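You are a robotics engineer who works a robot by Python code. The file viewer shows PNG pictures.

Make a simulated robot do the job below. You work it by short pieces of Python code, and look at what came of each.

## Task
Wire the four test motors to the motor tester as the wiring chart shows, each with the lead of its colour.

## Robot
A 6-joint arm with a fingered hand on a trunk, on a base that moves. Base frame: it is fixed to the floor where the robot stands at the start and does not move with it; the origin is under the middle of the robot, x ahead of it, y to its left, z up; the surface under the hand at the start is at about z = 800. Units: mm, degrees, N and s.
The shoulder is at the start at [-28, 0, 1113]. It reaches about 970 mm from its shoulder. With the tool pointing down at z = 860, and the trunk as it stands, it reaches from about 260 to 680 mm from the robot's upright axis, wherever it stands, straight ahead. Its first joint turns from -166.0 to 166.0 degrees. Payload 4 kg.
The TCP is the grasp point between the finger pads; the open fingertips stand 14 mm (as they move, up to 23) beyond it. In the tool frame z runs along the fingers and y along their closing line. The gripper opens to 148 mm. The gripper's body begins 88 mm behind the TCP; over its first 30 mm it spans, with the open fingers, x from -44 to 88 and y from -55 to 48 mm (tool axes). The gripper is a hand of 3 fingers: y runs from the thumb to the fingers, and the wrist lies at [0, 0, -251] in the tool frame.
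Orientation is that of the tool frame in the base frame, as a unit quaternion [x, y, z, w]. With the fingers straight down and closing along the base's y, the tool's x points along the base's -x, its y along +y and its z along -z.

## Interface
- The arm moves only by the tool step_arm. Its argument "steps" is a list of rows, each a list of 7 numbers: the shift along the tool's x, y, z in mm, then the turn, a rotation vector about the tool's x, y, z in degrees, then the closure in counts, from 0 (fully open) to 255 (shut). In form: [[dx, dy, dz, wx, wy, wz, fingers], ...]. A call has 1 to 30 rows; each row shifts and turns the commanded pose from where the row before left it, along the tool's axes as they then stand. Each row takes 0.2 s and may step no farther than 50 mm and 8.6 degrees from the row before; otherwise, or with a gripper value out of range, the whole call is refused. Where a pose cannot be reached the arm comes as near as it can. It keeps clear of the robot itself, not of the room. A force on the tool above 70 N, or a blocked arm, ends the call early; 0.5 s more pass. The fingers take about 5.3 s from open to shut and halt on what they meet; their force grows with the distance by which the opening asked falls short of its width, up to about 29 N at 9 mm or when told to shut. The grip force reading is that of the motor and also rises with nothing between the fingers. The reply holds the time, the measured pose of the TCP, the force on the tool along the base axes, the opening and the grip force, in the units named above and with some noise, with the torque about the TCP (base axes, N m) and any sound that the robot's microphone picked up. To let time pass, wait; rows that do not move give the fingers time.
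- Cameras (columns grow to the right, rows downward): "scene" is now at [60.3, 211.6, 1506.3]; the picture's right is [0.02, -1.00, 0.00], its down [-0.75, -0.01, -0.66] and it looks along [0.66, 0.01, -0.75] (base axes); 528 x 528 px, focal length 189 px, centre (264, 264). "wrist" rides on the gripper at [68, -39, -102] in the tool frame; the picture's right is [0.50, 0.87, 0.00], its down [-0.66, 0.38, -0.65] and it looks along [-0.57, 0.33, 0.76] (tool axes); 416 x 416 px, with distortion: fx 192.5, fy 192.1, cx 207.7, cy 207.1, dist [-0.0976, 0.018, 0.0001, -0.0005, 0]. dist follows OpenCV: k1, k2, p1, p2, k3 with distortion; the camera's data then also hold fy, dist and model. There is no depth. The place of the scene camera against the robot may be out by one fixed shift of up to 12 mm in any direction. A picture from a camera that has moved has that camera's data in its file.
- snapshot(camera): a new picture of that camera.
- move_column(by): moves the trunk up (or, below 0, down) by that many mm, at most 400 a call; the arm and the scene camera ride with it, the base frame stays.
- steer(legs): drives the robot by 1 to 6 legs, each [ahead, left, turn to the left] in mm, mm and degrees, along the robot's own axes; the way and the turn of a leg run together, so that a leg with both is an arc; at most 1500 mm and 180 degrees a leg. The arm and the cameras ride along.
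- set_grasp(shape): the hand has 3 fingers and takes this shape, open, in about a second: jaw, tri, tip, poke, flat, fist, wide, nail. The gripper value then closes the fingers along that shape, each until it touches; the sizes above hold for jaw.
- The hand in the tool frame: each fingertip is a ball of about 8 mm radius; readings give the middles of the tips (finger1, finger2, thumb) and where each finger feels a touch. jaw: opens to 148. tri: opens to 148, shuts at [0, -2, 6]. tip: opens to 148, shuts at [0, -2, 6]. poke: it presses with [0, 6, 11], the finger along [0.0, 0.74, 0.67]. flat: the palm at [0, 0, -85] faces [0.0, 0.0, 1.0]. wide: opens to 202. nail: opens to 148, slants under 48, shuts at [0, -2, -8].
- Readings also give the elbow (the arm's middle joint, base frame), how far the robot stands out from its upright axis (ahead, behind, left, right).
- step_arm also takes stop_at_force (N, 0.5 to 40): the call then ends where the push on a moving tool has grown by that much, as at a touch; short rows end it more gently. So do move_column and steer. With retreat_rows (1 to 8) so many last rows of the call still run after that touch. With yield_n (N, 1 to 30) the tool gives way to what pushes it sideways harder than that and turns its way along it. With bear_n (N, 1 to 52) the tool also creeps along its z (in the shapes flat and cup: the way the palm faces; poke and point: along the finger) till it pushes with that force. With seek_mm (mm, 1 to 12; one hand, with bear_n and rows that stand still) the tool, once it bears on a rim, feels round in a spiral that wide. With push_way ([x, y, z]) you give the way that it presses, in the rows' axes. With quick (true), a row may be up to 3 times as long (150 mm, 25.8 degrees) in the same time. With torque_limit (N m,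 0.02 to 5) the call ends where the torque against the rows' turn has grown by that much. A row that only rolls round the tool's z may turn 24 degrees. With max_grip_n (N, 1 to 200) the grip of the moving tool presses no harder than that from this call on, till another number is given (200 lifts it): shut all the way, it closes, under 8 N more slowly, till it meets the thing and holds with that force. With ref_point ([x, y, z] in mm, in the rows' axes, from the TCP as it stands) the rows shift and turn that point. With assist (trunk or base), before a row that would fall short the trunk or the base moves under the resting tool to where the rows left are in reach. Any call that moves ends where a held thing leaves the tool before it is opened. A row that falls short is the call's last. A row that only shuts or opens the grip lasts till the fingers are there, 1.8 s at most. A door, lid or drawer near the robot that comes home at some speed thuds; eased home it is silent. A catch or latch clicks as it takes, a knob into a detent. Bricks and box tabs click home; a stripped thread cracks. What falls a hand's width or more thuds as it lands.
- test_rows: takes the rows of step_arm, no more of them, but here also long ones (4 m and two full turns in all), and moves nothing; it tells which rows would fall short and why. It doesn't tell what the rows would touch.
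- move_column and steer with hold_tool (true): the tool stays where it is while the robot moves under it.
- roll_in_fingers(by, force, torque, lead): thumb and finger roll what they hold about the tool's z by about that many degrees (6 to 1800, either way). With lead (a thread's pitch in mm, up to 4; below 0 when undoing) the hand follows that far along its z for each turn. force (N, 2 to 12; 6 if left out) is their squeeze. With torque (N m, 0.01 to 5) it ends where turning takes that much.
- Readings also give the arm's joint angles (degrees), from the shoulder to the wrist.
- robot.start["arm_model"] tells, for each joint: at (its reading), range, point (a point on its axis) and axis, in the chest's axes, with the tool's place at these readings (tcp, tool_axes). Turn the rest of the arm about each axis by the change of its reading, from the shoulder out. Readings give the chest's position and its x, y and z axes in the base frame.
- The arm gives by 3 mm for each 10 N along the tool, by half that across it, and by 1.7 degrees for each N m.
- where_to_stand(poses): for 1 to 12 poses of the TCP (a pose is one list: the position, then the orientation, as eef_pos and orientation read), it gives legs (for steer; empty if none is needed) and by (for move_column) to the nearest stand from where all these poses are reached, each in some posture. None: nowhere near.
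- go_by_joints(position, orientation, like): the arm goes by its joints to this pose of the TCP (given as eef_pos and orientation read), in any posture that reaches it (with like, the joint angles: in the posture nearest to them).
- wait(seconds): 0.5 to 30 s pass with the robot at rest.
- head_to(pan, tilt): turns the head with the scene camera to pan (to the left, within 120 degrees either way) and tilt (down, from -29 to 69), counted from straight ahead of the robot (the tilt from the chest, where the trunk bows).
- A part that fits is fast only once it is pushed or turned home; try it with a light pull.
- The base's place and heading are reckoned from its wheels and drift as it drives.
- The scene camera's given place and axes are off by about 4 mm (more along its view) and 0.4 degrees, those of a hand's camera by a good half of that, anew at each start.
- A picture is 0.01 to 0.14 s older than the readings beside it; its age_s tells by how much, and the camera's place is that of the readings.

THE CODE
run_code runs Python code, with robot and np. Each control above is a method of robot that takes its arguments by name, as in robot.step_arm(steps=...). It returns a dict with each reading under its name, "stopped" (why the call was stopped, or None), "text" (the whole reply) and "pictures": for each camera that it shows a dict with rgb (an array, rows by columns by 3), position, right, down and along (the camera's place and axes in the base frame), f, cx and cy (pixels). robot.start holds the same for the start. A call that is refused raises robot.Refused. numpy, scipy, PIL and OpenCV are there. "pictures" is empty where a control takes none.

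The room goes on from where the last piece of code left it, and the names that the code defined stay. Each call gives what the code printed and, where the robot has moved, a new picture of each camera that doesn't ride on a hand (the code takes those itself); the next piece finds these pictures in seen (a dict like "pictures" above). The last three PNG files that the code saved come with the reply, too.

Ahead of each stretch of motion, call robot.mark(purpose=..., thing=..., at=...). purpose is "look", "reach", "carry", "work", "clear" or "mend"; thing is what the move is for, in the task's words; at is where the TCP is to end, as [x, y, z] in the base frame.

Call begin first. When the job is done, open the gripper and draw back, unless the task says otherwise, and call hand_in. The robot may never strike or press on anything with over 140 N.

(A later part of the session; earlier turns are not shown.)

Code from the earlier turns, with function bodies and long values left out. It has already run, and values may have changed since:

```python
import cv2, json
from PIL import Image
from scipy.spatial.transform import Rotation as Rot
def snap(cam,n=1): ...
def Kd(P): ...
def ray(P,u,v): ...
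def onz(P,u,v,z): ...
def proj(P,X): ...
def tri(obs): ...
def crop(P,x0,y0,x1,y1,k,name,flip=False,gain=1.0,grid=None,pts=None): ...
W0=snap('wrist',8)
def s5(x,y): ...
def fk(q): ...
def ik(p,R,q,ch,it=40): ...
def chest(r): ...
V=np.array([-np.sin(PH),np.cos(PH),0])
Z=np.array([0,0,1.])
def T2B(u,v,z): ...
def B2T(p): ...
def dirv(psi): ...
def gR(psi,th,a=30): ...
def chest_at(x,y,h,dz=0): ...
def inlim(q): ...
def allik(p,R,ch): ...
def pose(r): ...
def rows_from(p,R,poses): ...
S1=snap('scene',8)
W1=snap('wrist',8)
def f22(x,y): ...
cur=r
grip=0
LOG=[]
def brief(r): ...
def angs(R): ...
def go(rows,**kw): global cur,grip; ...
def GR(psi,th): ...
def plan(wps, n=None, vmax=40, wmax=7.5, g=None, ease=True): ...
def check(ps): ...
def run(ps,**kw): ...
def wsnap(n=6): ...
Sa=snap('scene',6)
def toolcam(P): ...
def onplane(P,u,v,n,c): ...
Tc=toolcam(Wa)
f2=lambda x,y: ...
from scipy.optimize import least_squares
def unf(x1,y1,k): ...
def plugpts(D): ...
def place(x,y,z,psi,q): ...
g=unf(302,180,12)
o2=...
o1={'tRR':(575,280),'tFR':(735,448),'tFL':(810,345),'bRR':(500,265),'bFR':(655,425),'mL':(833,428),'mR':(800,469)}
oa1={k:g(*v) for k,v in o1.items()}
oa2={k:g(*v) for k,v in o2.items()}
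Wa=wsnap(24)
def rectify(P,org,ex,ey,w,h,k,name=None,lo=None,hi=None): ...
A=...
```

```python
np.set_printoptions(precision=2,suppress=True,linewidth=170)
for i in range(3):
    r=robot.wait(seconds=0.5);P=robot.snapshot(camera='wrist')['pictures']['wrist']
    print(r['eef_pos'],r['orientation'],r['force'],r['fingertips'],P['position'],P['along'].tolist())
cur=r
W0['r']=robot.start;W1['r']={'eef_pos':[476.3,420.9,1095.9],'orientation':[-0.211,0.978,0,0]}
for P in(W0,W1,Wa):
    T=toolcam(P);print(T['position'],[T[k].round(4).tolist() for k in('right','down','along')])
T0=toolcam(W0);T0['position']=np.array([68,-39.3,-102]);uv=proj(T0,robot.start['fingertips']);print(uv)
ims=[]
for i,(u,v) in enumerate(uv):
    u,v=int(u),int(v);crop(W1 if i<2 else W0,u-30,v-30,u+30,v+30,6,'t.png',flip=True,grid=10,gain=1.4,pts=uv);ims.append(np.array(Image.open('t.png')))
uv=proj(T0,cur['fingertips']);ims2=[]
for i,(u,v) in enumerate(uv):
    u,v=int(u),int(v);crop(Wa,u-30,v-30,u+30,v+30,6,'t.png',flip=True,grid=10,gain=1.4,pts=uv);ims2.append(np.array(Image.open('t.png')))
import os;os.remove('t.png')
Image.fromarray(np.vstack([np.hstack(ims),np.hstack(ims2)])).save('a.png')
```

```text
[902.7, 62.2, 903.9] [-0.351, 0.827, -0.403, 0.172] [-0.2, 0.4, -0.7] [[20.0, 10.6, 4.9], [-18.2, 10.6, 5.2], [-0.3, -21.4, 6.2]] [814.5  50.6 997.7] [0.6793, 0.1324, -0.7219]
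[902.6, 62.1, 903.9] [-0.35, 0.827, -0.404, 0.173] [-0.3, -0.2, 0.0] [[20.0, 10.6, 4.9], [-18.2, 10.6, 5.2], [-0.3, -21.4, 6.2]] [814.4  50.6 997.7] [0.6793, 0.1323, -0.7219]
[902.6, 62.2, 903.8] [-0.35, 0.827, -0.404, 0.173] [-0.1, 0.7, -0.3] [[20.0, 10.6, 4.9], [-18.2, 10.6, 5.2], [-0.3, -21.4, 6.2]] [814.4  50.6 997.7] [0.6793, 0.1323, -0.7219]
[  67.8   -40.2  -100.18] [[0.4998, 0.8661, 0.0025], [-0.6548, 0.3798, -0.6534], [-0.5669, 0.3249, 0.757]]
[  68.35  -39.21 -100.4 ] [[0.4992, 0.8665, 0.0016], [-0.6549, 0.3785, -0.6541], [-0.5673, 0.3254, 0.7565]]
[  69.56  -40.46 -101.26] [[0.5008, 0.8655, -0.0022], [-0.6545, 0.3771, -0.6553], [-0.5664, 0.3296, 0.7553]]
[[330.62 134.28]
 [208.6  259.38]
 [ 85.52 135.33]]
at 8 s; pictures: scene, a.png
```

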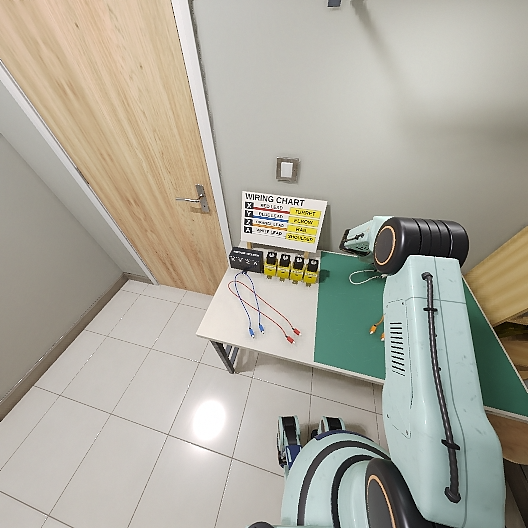

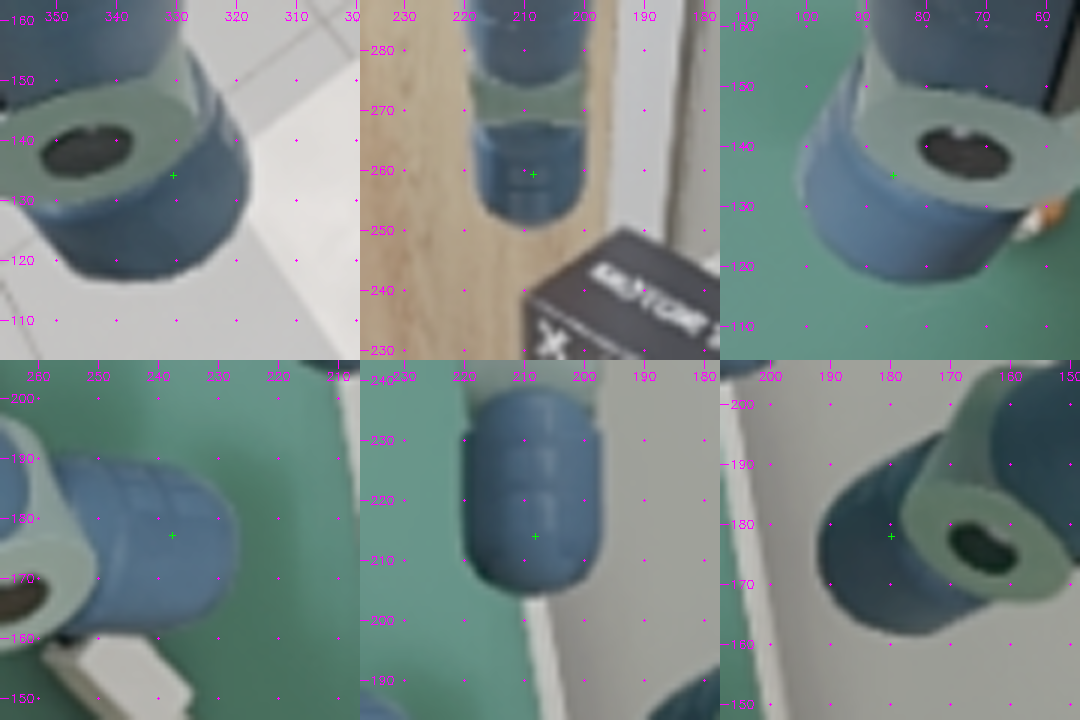

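```python
CT=np.array([68,-39.3,-102.]);RCT=np.array([[0.5,0.866,0.0],[-0.6547,0.378,-0.6546],[-0.5669,0.3273,0.756]]).T
RCT=Rot.from_matrix(RCT).as_matrix()
def campose(P):
    Rc=Rot.from_matrix(np.stack([P['right'],P['down'],P['along']],1)).as_matrix();R=Rc@RCT.T
    return P['position']-R@CT,R
def tcp_for(pt,psi,th,tool): return np.array(pt,float)-GR(psi,th)@np.array(tool,float)
def tips(r=None):
    r=r or cur;p,R=pose(r);return p+np.array(r['fingertips'])@R.T
TH=53
tgt=tcp_for(place(926,28,832,-44,(8,0,0)),-44,TH,(0.9,10.6,5))
ps=plan([(tgt,-44,TH)],vmax=20);check(ps)
r=run(ps)
Wb=wsnap(16);print(campose(Wb)[0]-pose(cur)[0],tgt-pose(cur)[0])
crop(Wb,0,0,416,416,2,'a.png',flip=True,grid=20)
crop(Wb,190,90,300,200,10,'b.png',flip=True,grid=10,gain=1.3)
```

```text
n 6 qmin [  9.26  50.83  68.66 -81.11  40.32 -59.9 ] qmax [ 12.9   59.89  76.99 -77.62  42.9  -58.83] maxstep [0.99 2.44 2.29 1.05 0.72 0.42]
t 10.1 T [ 915.58 -174.27  844.7 ] psi/th/roll -44.0 53.0 0.4 F [-1.25  0.37  0.6 ] M [-0.01, 0.03, -0.01] gap 29.1 0.0 stop None
[ 2.14 -1.13 -2.  ] [ 2.3   1.53 -1.23]
at 10 s; pictures: scene, a.png, b.png
```

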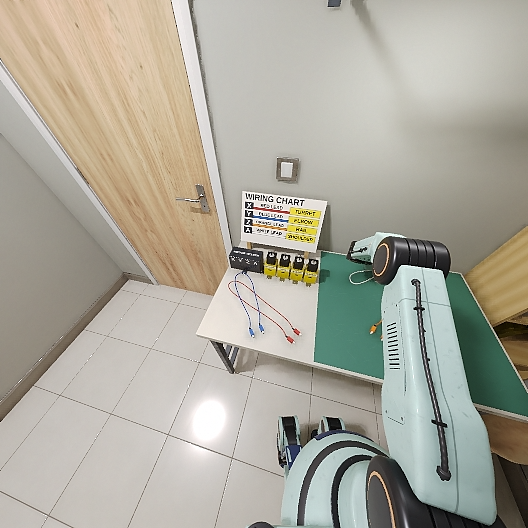

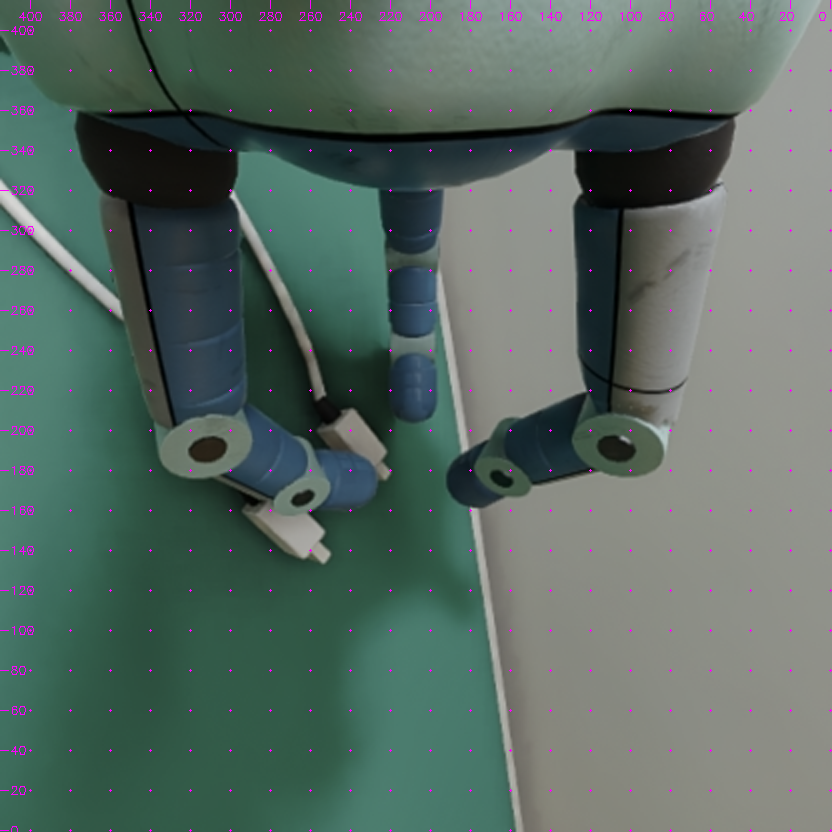

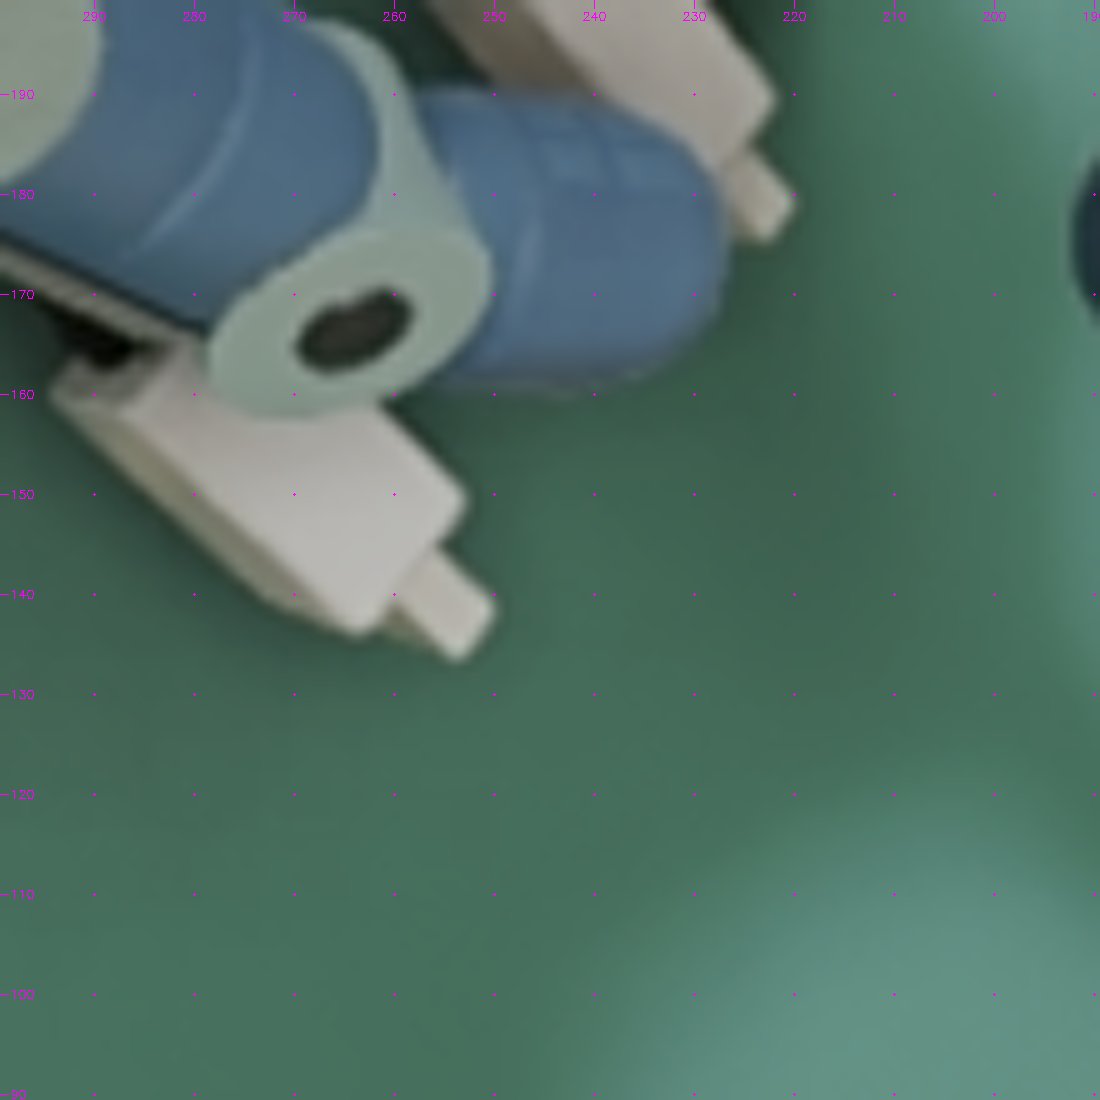

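```python
print(cur['text'])
cur=robot.wait(seconds=0.5);print(cur['text'])
Wb=wsnap(16);print(campose(Wb)[0],pose(cur)[0],tgt,angs(campose(Wb)[1]))
p,R,_,_=fk(np.array(cur['joint angles']));ch=chest(cur);print(ch[0]+ch[1]@p)
crop(Wb,214,170,264,220,20,'a.png',flip=True,grid=10,gain=1.3)
```

```text
time_s: 10.1
eef_pos: [931.8, 19.9, 844.7]
orientation: [-0.351, 0.823, -0.412, 0.172]
force: [-1.3, 0.1, 0.6]
moment: [-0.01, 0.03, -0.01]
finger_gap: 29.1
finger_force: 0.0
shape: jaw
fingertips: [[20.0, 10.6, 4.9], [-18.2, 10.6, 5.2], [-0.3, -21.4, 6.2]]
joint angles: [13.0, 59.7, 0.0, 68.9, -80.9, 40.5, -59.3]
elbow: [528.1, 113.9, 1218.7]
joints allow a turn about the tool's z of: [230.0, -110.0]
trunk travel left (down, up): [-264.0, 53.0]
robot x, y, heading: [198.6, 52.2, 24.5]
stands out: [696.0, 285.0, 333.0, 359.0]
chest position: [148.8, 26.2, 1118.0]
chest axes: [[0.9016, 0.4082, -0.1431], [-0.4125, 0.911, 0.0001], [0.1304, 0.059, 0.9897]]
head pan, tilt: [1.1, 48.3]
time_s: 10.6
eef_pos: [931.8, 19.6, 844.6]
orientation: [-0.351, 0.823, -0.412, 0.172]
force: [0.6, 0.0, 0.2]
mean force: [-0.11, -0.01, -0.36]
moment: [0.01, 0.0, -0.02]
finger_gap: 29.1
finger_force: 0.2
shape: jaw
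fingertips: [[20.0, 10.6, 4.9], [-18.2, 10.6, 5.2], [-0.3, -21.4, 6.2]]
joint angles: [13.0, 59.7, 0.0, 68.8, -80.9, 40.5, -59.3]
elbow: [528.1, 113.9, 1218.7]
trunk travel left (down, up): [-264.0, 53.0]
robot x, y, heading: [198.6, 52.2, 24.5]
stands out: [695.0, 285.0, 333.0, 360.0]
chest position: [148.7, 26.2, 1118.0]
chest axes: [[0.9016, 0.4082, -0.1431], [-0.4125, 0.911, 0.0], [0.1304, 0.059, 0.9897]]
head pan, tilt: [1.1, 48.3]
[933.93  18.5  842.68] [931.8  19.6 844.6] [934.1   21.43 843.47] (np.float64(-44.130647985086284), np.float64(53.10007592944607), np.float64(0.3779993714961923))
[933.4   19.43 845.06]
at 11 s; pictures: scene, a.png
```

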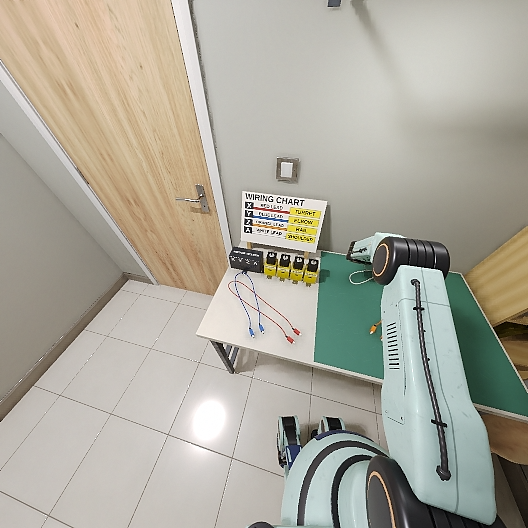

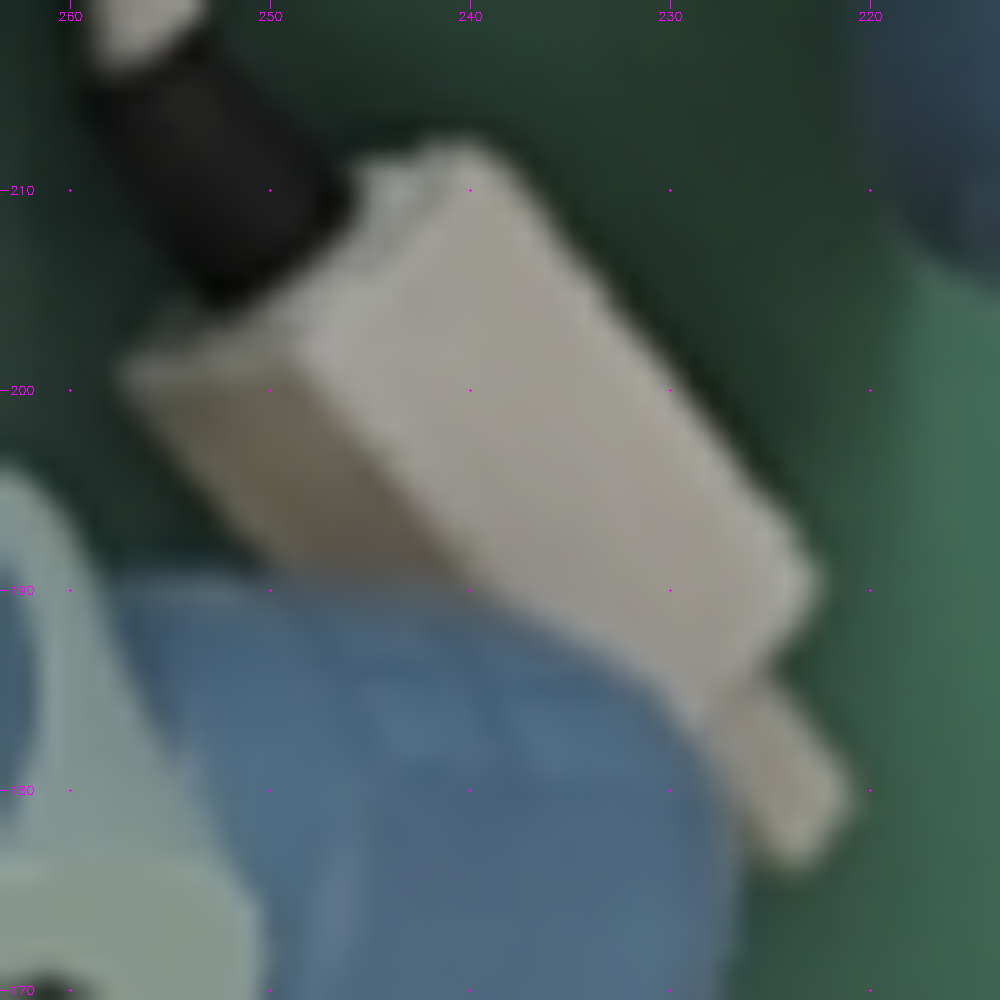

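```python
g=unf(264,220,20);ob1={k:g(*v) for k,v in {'tRL':(482,133),'tRR':(287,350),'bRR':(112,372),'tFL':(830,583),'mL':(857,798),'mR':(795,876)}.items()}
g=unf(300,200,10);ob2={k:g(*v) for k,v in {'tRR':(122,408),'bRR':(48,392),'tFR':(360,640),'tFL':(470,498),'bFR':(268,601),'mL':(498,608),'mR':(458,664)}.items()}
def eefcam(P):
    p,R=pose(P['r']);Q=dict(P);_,R2=campose(P);Q['position']=p+R2@CT;return Q
for mode in(0,1):
    Pa,Pb=(Wa,Wb) if mode==0 else (eefcam(Wa),eefcam(Wb))
    def res(x):
        M=plugpts(x[6:12]);e=[]
        for P,o,c in((Pa,oa1,x[:3]),(Pa,oa2,x[3:6]),(Pb,ob1,x[:3]),(Pb,ob2,x[3:6])):
            for k,v in o.items(): e+=list(proj(P,place(c[0],c[1],x[12],c[2],M[k]))[0]-v)
        return e
    s=least_squares(res,[935,30,-44,905,0,-44,23,13,9,9,6,8,800]);print(mode,s.x,np.std(s.fun),np.abs(s.fun).max())
    print('  sd',np.sqrt(np.diag(np.linalg.inv(s.jac.T@s.jac)))*0.3)
```

```text
0 [925.47  28.21 -44.59 897.28  -1.74 -44.26  24.19  12.23  13.71   8.8    4.87   9.62 797.73] 0.27288342431231793 0.5888502047413908
  sd [0.37 0.11 0.41 0.26 0.13 0.26 0.16 0.14 0.28 0.31 0.19 0.96 0.63]
1 [928.64  30.14 -44.65 899.18  -1.26 -44.78  25.43  13.19  14.16   9.32   5.12   9.64 791.44] 0.45394588668607455 1.2840630780059996
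  sd [0.38 0.11 0.41 0.27 0.14 0.26 0.17 0.15 0.29 0.32 0.2  1.   0.66]
at 11 s; pictures: none, as the robot has not moved
```

```python
DE=[24,12,14,9,4.6,10];DF=[24,14,12,9,10,4.6]
ZT=797.7
def now(): return campose(robot.snapshot(camera='wrist')['pictures']['wrist'])
eefpose=lambda r:(np.array(r['eef_pos'],float),Rot.from_quat(r['orientation']).as_matrix())
def pose(r):
    return r['cp'] if 'cp' in r else eefpose(r)
def go(rows,**kw):
    global cur,grip
    r=robot.step_arm(steps=rows,**kw);r['cp']=now();cur=r;grip=rows[-1][6];LOG.append(r);brief(r);return r
cur['cp']=now()
def inplug(X,pl):
    d=dirv(pl[3]);X=np.array(X)-pl[:3];return np.stack([X@d,X@np.cross(Z,d),X@Z],-1)
pl=np.array([925.5,28.2,ZT,-44.5])
print(inplug(tips(),pl))
def tip_path(pl,side,a=9,th=53):
    # side=+1 rolls the plug to its left with finger1, -1 to its right with finger2
    f=cur['fingertips'][0 if side>0 else 1];R=GR(pl[3],th)
    pts=[(-24.5,22),(-24,15),(-23,13),(-19.5,15),(-16,17.2),(-12,19.2),(-8,20.6),(-4,21.5),(-1,21.8)]
    return [(place(*pl,(a,side*(6+x),z))-R@f,R,grip) for x,z in pts]
ps=tip_path(pl,+1);check(ps)
robot.mark(purpose='work',thing='white lead plug',at=ps[-1][0].tolist())
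r=run(ps);print(inplug(tips(),pl))
Wc=wsnap(8);crop(Wc,180,130,300,260,8,'a.png',flip=True,grid=10,gain=1.3)
```

```text
[[ 10.49 -21.1   33.7 ]
 [ 10.49  17.1   33.26]
 [ 30.61  -0.5   58.37]]
n 9 qmin [ 11.67  61.65  60.18 -81.32  40.69 -64.09] qmax [ 12.81  64.61  67.17 -76.1   42.39 -57.99] maxstep [0.19 0.91 1.17 0.95 0.32 1.11]
t 12.6 T [ 937.51 -159.53  830.94] psi/th/roll -44.2 52.7 -0.3 F [-1.02  0.01  0.2 ] M [0.01, 0.0, 0.02] gap 28.3 0.0 stop None
[[ 8.    5.76 21.64]
 [ 7.73 43.16 21.74]
 [28.03 25.26 46.5 ]]
at 13 s; pictures: scene, a.png
```

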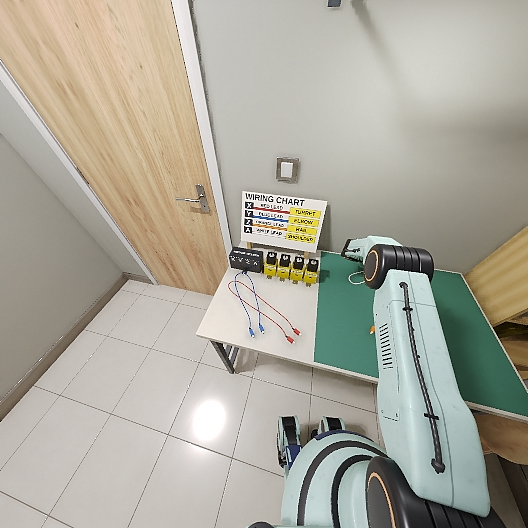

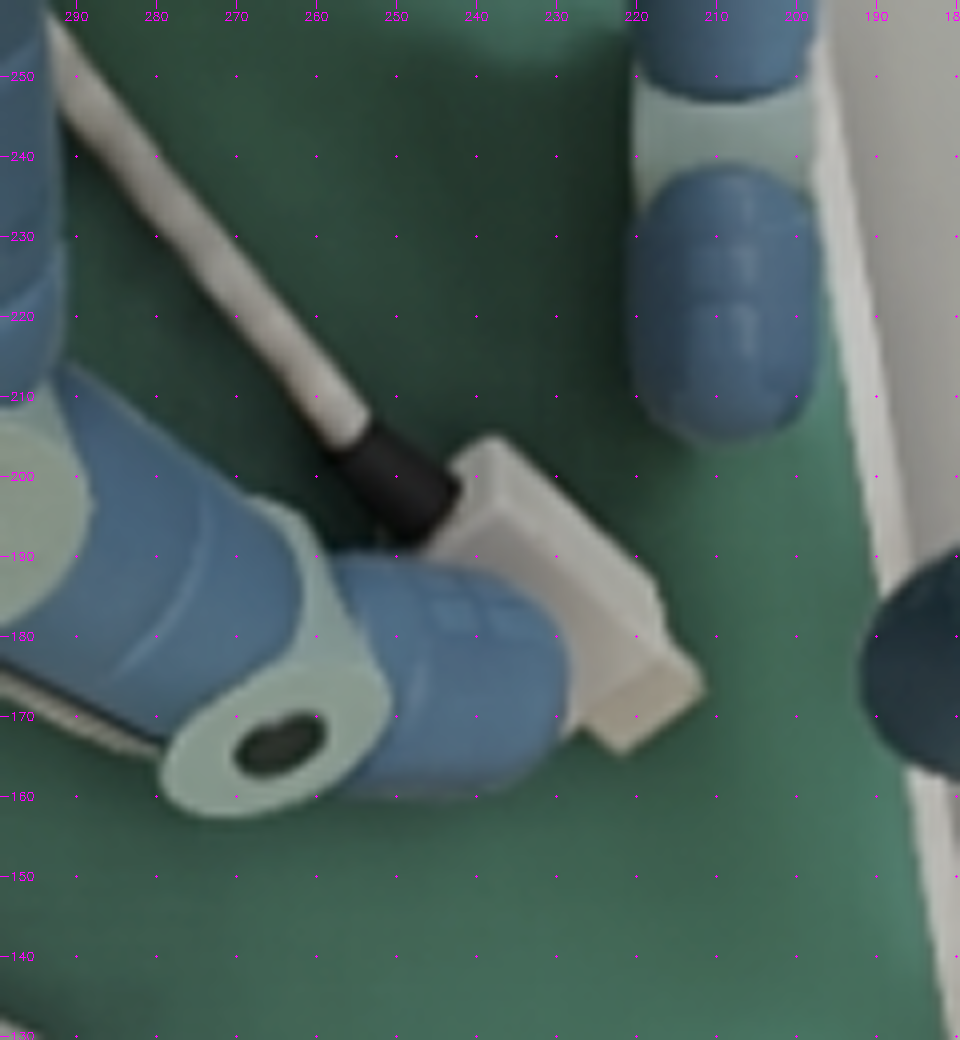

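```python
def plugpts(D):
    L,w,h,tl,tw,tt=D
    return {'tRL':(0,w/2,h),'tRR':(0,-w/2,h),'tFL':(L,w/2,h),'tFR':(L,-w/2,h),'bRL':(0,w/2,0),'bRR':(0,-w/2,0),'bFL':(L,w/2,0),'bFR':(L,-w/2,0),
            'mL':(L+tl,tw/2,h/2+tt/2),'mR':(L+tl,-tw/2,h/2+tt/2),'nL':(L+tl,tw/2,h/2-tt/2),'nR':(L+tl,-tw/2,h/2-tt/2),
            'kL':(L,tw/2,h/2+tt/2),'kR':(L,-tw/2,h/2+tt/2),'jL':(L,tw/2,h/2-tt/2),'jR':(L,-tw/2,h/2-tt/2),'rel':(-10,0,h/2)}
EDG=[('tRL','tRR'),('tRR','tFR'),('tFR','tFL'),('tFL','tRL'),('bRL','bRR'),('bRR','bFR'),('tRL','bRL'),('tRR','bRR'),('tFR','bFR'),('mL','mR'),('mR','nR'),('mL','kL'),('mR','kR'),('nR','jR')]
def R6(x): return Rot.from_euler('ZYX',x[3:6],degrees=True).as_matrix()
def P6(x,D):  # x: middle of the rear face, yaw, pitch (nose down +), roll
    R=R6(x);return {k:np.array(x[:3])+R@(np.array(v)-[0,0,D[2]/2]) for k,v in plugpts(D).items()}
def fit6(P,o,x0,D,sig=(20,20,20,30,30,60)):
    x0=np.array(x0,float)
    def res(x):
        M=P6(x,D);return np.r_[np.concatenate([proj(P,M[k])[0]-v for k,v in o.items()])/0.4,(x-x0)/sig]
    s=least_squares(res,x0);print('fit',s.x,'sd',np.sqrt(np.diag(np.linalg.inv(s.jac.T@s.jac))),'maxres',np.abs(s.fun[:-6]).max()*.4);return s.x
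def overlay(P,box,k,name,segs,gain=1.3,pts=None):
    crop(P,*box,k,name,flip=True,grid=10,gain=gain,pts=pts);a=np.array(Image.open(name))
    for A,B in segs:
        uv=proj(P,[A,B]);q=((np.array(box[2:])-.5-uv)*k-.5).round().astype(int);cv2.line(a,tuple(map(int,q[0])),tuple(map(int,q[1])),(0,255,255),1,cv2.LINE_AA)
    Image.fromarray(a).save(name)
def segs6(x,D): M=P6(x,D);return [(M[a],M[b]) for a,b in EDG]
g=unf(300,260,8);o={k:g(*v) for k,v in {'tRL':(497,432),'tRR':(507,503),'tFL':(659,583),'mR':(709,690),'nR':(622,758),'rel':(353,434)}.items()}
x=fit6(Wc,o,[*place(*pl,(0,12,9)),-44,0,-40],DE,sig=(20,20,1,30,3,60));print(inplug(x[:3],pl),cur['fingertips'])
overlay(Wc,(180,130,300,260),8,'a.png',segs6(x,DE));crop(Wc,0,0,416,416,2,'b.png',flip=True);print(cur['text'])
```

```text
fit [936.34  39.45 807.61 -34.94   1.41 -43.13] sd [0.61 0.17 0.86 0.51 0.74 1.42] maxres 0.9624883686120711
[-0.16 15.62  9.91] [[19.2, 10.5, 5.2], [-18.2, 10.6, 5.2], [-0.3, -21.4, 6.2]]
time_s: 12.6
eef_pos: [950.5, 38.6, 831.2]
orientation: [-0.347, 0.826, -0.408, 0.175]
force: [-1.0, -0.2, 0.2]
moment: [0.01, 0.0, 0.02]
finger_gap: 28.3
finger_force: 0.0
shape: jaw
fingertips: [[19.2, 10.5, 5.2], [-18.2, 10.6, 5.2], [-0.3, -21.4, 6.2]]
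joint angles: [11.7, 63.9, 0.0, 61.1, -76.2, 41.8, -63.9]
elbow: [535.2, 120.9, 1195.3]
joints allow a turn about the tool's z of: [230.0, -100.0]
trunk travel left (down, up): [-264.0, 53.0]
robot x, y, heading: [198.6, 52.3, 24.5]
stands out: [720.0, 285.0, 333.0, 348.0]
chest position: [148.8, 26.2, 1118.0]
chest axes: [[0.9016, 0.4082, -0.1431], [-0.4125, 0.911, 0.0], [0.1304, 0.059, 0.9897]]
head pan, tilt: [1.1, 48.3]
at 13 s; pictures: a.png, b.png
```

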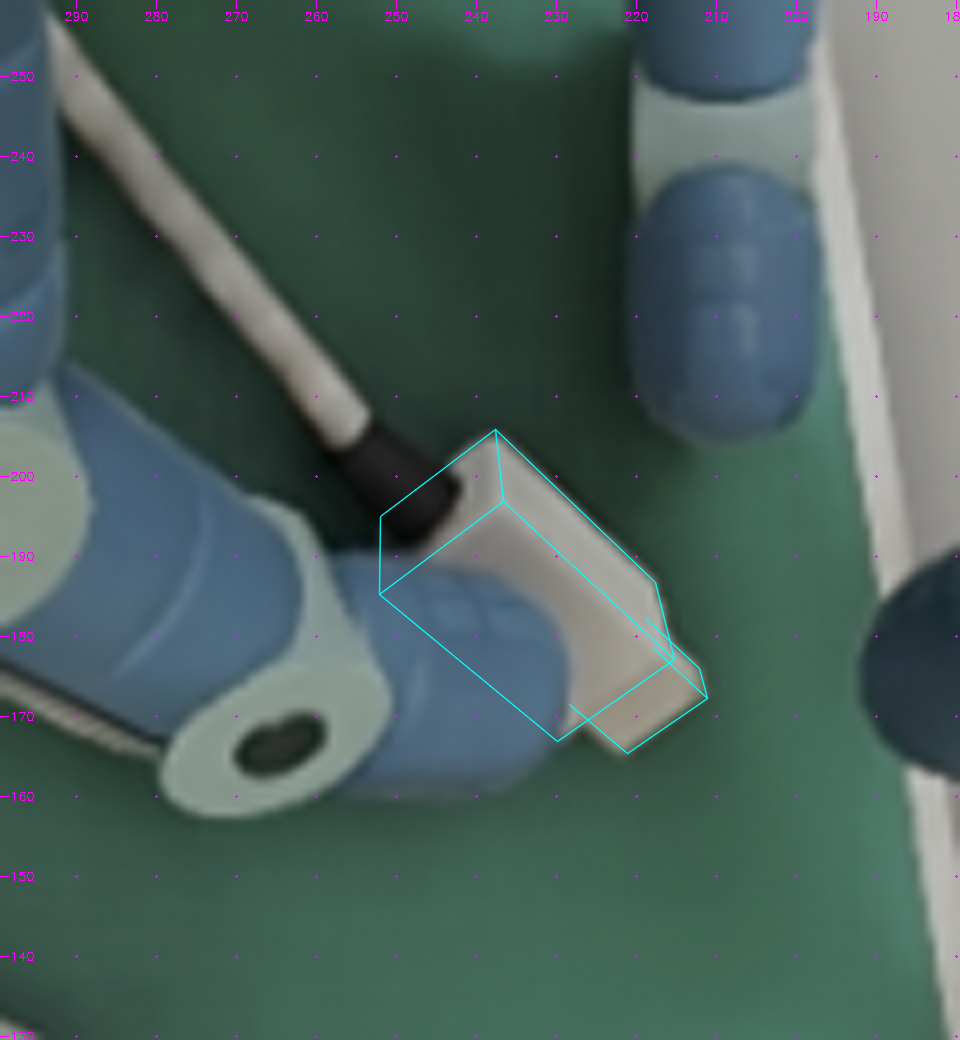

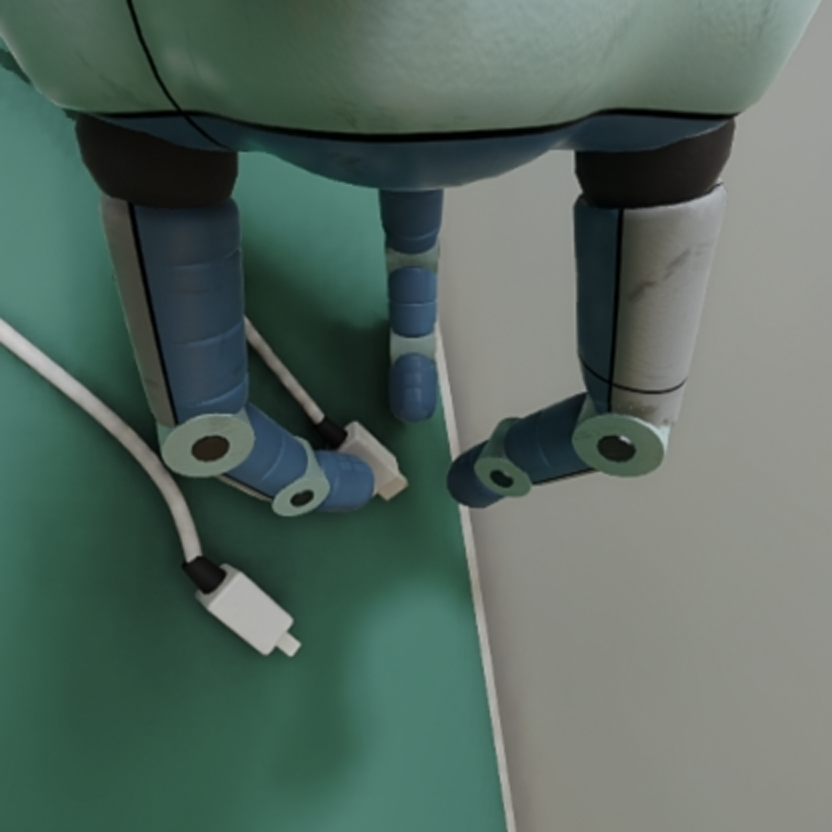

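```python
f=np.array(cur['fingertips'][0])
ps=[(place(*pl,(8,y,z))-GR(ps_,53)@f,GR(ps_,53),grip) for y,z,ps_ in[(9,21.8,-43),(12.5,21.8,-42),(16,21.6,-41),(19,21.4,-40)]]
robot.mark(purpose='work',thing='white lead plug',at=ps[-1][0].tolist())
r=run(ps);print(inplug(tips(),pl));print(r['text'])
Wc=wsnap(8);crop(Wc,180,130,300,260,8,'a.png',flip=True,grid=10,gain=1.3);crop(Wc,0,0,416,416,2,'b.png',flip=True)
```

```text
t 13.9 T [ 947.63 -152.4   830.35] psi/th/roll -40.3 53.1 -0.0 F [ 0.66 -0.24  0.2 ] M [-0.02, -0.01, 0.0] gap 28.7 0.0 stop None
[[ 9.22 17.8  20.01]
 [ 6.22 55.28 21.06]
 [27.5  38.91 46.04]]
time_s: 13.9
eef_pos: [960.2, 49.2, 831.5]
orientation: [-0.376, 0.812, -0.406, 0.188]
force: [0.7, -0.1, 0.2]
moment: [-0.02, -0.01, 0.0]
finger_gap: 28.7
finger_force: 0.0
shape: jaw
fingertips: [[19.4, 11.3, 6.0], [-18.2, 10.6, 5.2], [-0.3, -21.4, 6.2]]
touch: [[15.1, 16.7, 9.8], -, -]
joint angles: [11.6, 64.2, 0.0, 60.9, -78.8, 39.4, -64.4]
elbow: [536.1, 124.7, 1190.1]
joints allow a turn about the tool's z of: [230.0, -100.0]
trunk travel left (down, up): [-264.0, 53.0]
robot x, y, heading: [198.6, 52.3, 24.5]
stands out: [728.0, 285.0, 333.0, 343.0]
chest position: [148.7, 26.2, 1118.0]
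chest axes: [[0.9016, 0.4082, -0.143], [-0.4125, 0.911, 0.0], [0.1303, 0.059, 0.9897]]
head pan, tilt: [1.1, 48.3]
at 14 s; pictures: scene, a.png, b.png
```

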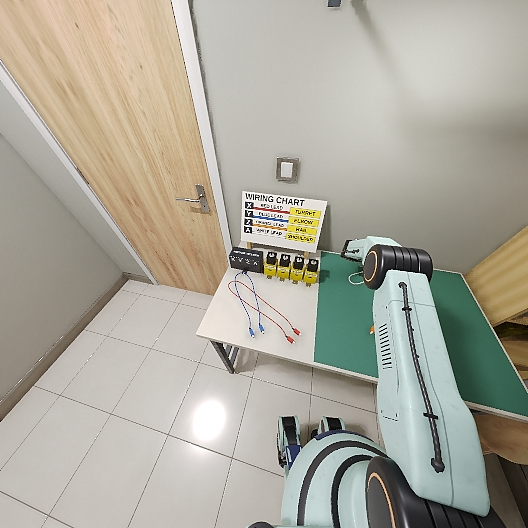

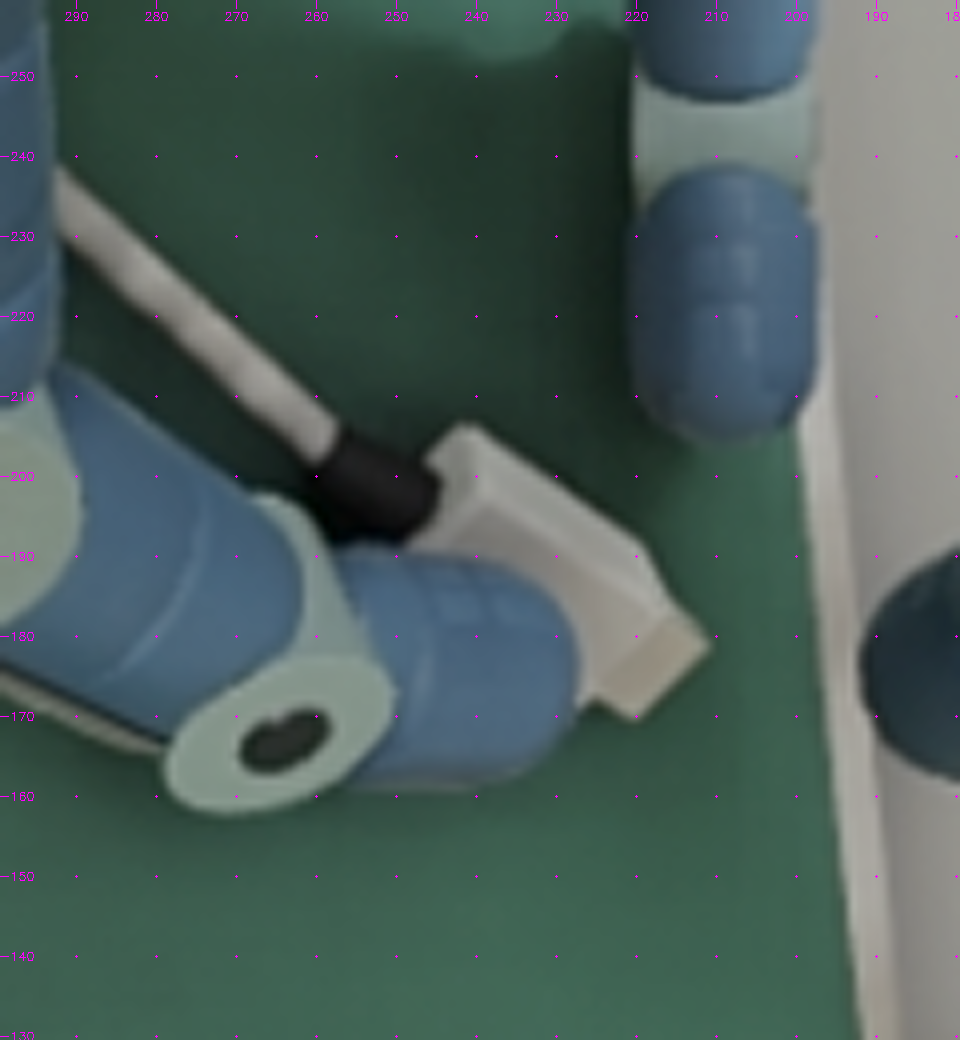

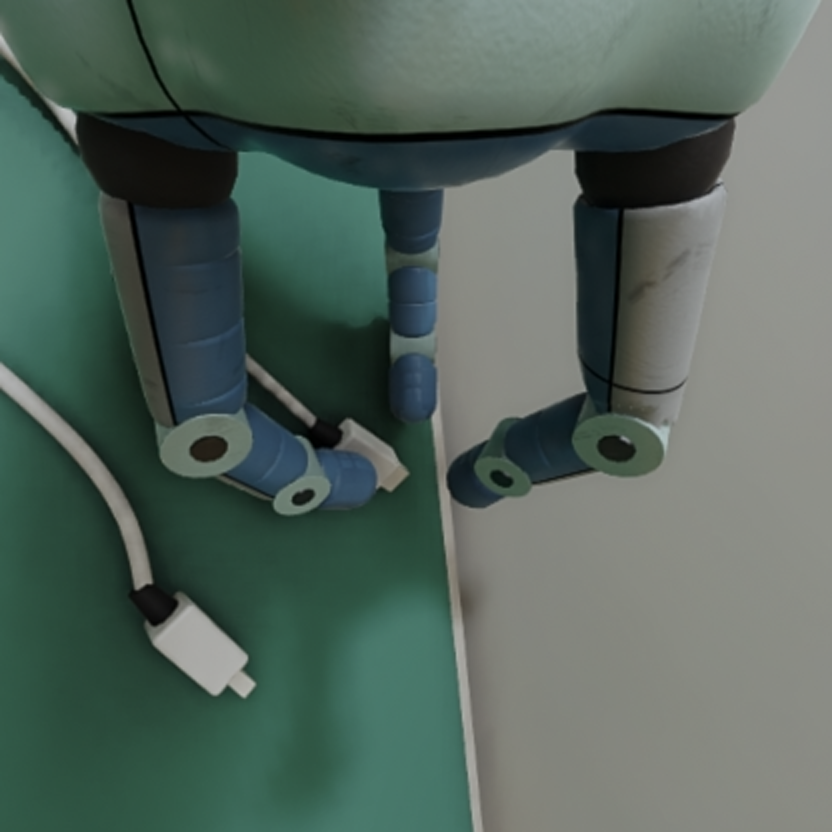

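```python
g=unf(300,260,8);o={k:g(*v) for k,v in {'tRL':(466,421),'tRR':(486,496),'tFL':(640,538),'tFR':(672,610),'mR':(713,647),'nR':(634,724),'rel':(320,443)}.items()}
x=fit6(Wc,o,[*place(*pl,(0,25,9)),-30,0,-40],DE,sig=(20,20,1,30,3,60));print(inplug(x[:3],pl))
print('tips in plug frame',(tips()-x[:3])@R6(x))
p,R=pose(cur);print('normal in plug frame',R6(x).T@R@(np.array([15.1,16.7,9.8])-cur['fingertips'][0]))
overlay(Wc,(200,155,275,220),14,'a.png',segs6(x,DE));crop(Wc,200,155,275,220,14,'b.png',flip=True,gain=1.3)
overlay(Wc,(270,50,370,150),9,'c.png',segs6([897.3,-1.7,ZT+7,-44.3,0,0],DE))
```

```text
fit [942.2   47.32 807.58 -22.64   0.74 -47.65] sd [0.57 0.19 0.82 0.45 0.72 1.24] maxres 1.0772198497764407
[-1.49 25.34  9.88]
tips in plug frame [[  7.   -14.95  -1.23]
 [ 18.16   8.35  26.11]
 [ 31.49 -25.82  25.97]]
normal in plug frame [ 1.19  7.67 -1.36]
at 14 s; pictures: a.png, b.png, c.png
```

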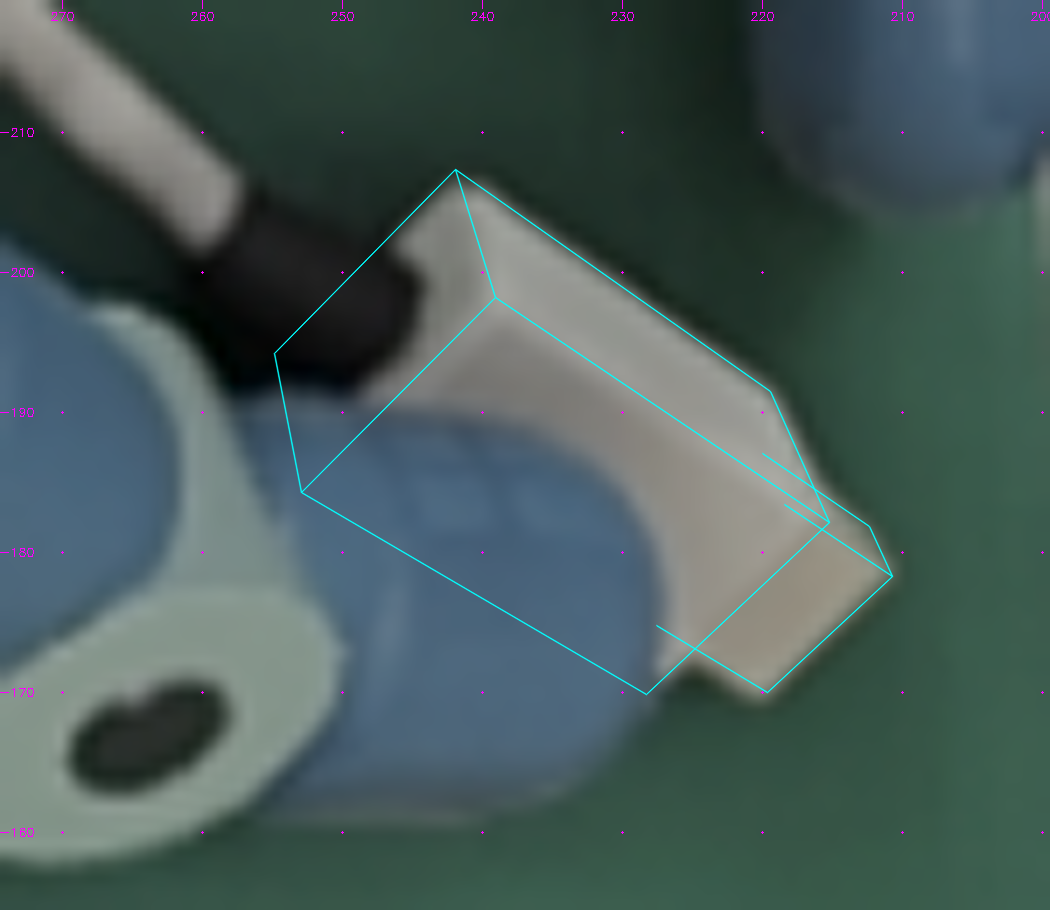

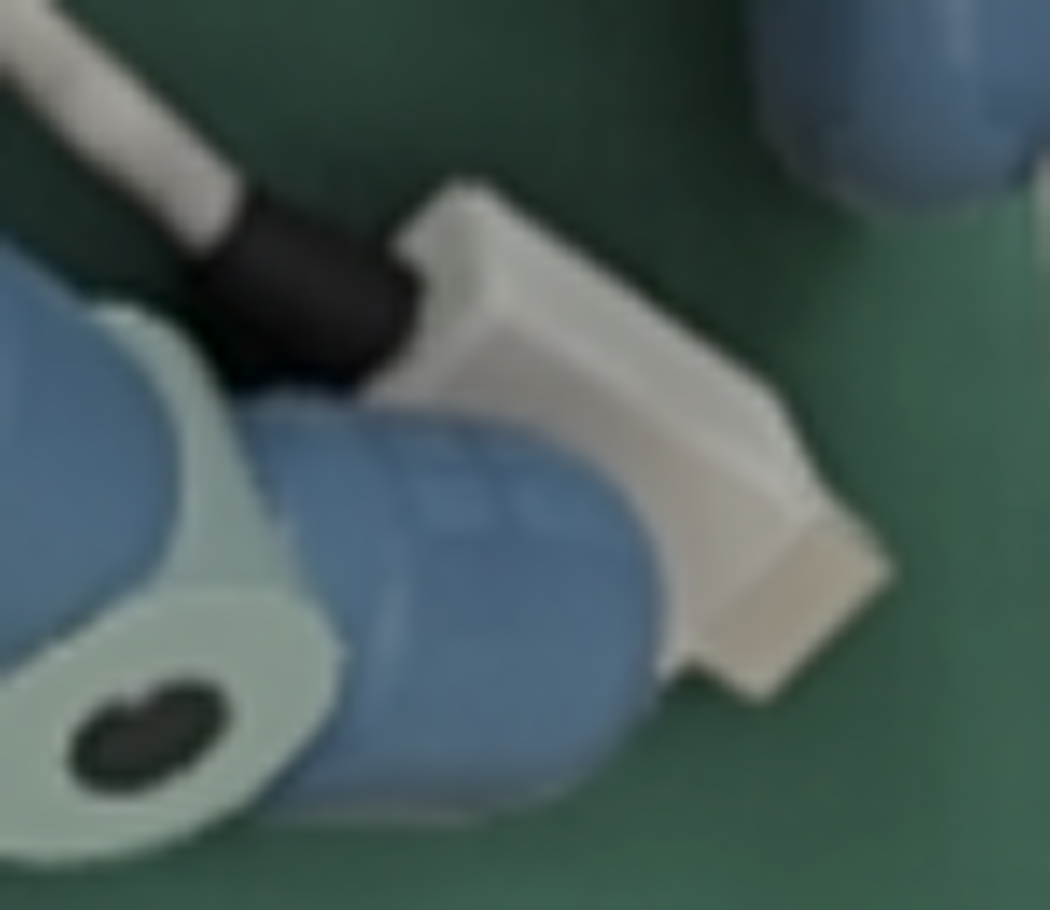

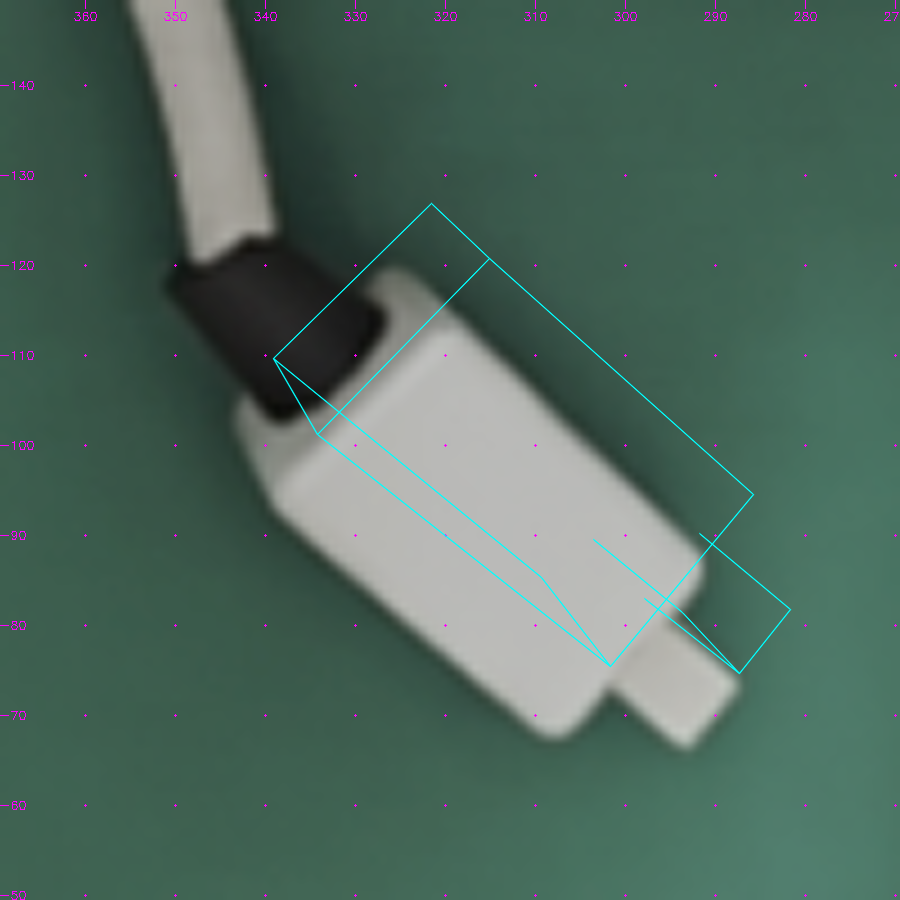

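```python
f=np.array(cur['fingertips'][0]);f0=tips()[0];n=np.cross(Z,dirv(-24))
ps=[(f0+n*y+Z*z-GR(ps_,53)@f,GR(ps_,53),grip) for y,z,ps_ in[(2,2,-37),(4,4,-34),(6.5,6,-31),(9,7.2,-28)]]
robot.mark(purpose='work',thing='white lead plug',at=ps[-1][0].tolist())
r=run(ps);print(inplug(tips(),pl),r.get('touch'),r['fingertips'])
Wc=wsnap(8);crop(Wc,200,155,275,220,14,'a.png',flip=True,gain=1.3);crop(Wc,0,0,416,416,2,'b.png',flip=True)
```

```text
t 15.1 T [ 951.55 -140.37  837.76] psi/th/roll -27.9 52.8 -0.0 F [ 1.17  0.67 -0.2 ] M [-0.01, 0.02, 0.01] gap 28.4 0.1 stop None
[[ 5.28 28.07 27.18]
 [-6.46 66.1  27.85]
 [18.94 52.6  53.36]] None [[19.3, 11.6, 6.0], [-20.5, 11.3, 5.3], [-0.3, -21.4, 6.2]]
at 15 s; pictures: scene, a.png, b.png
```

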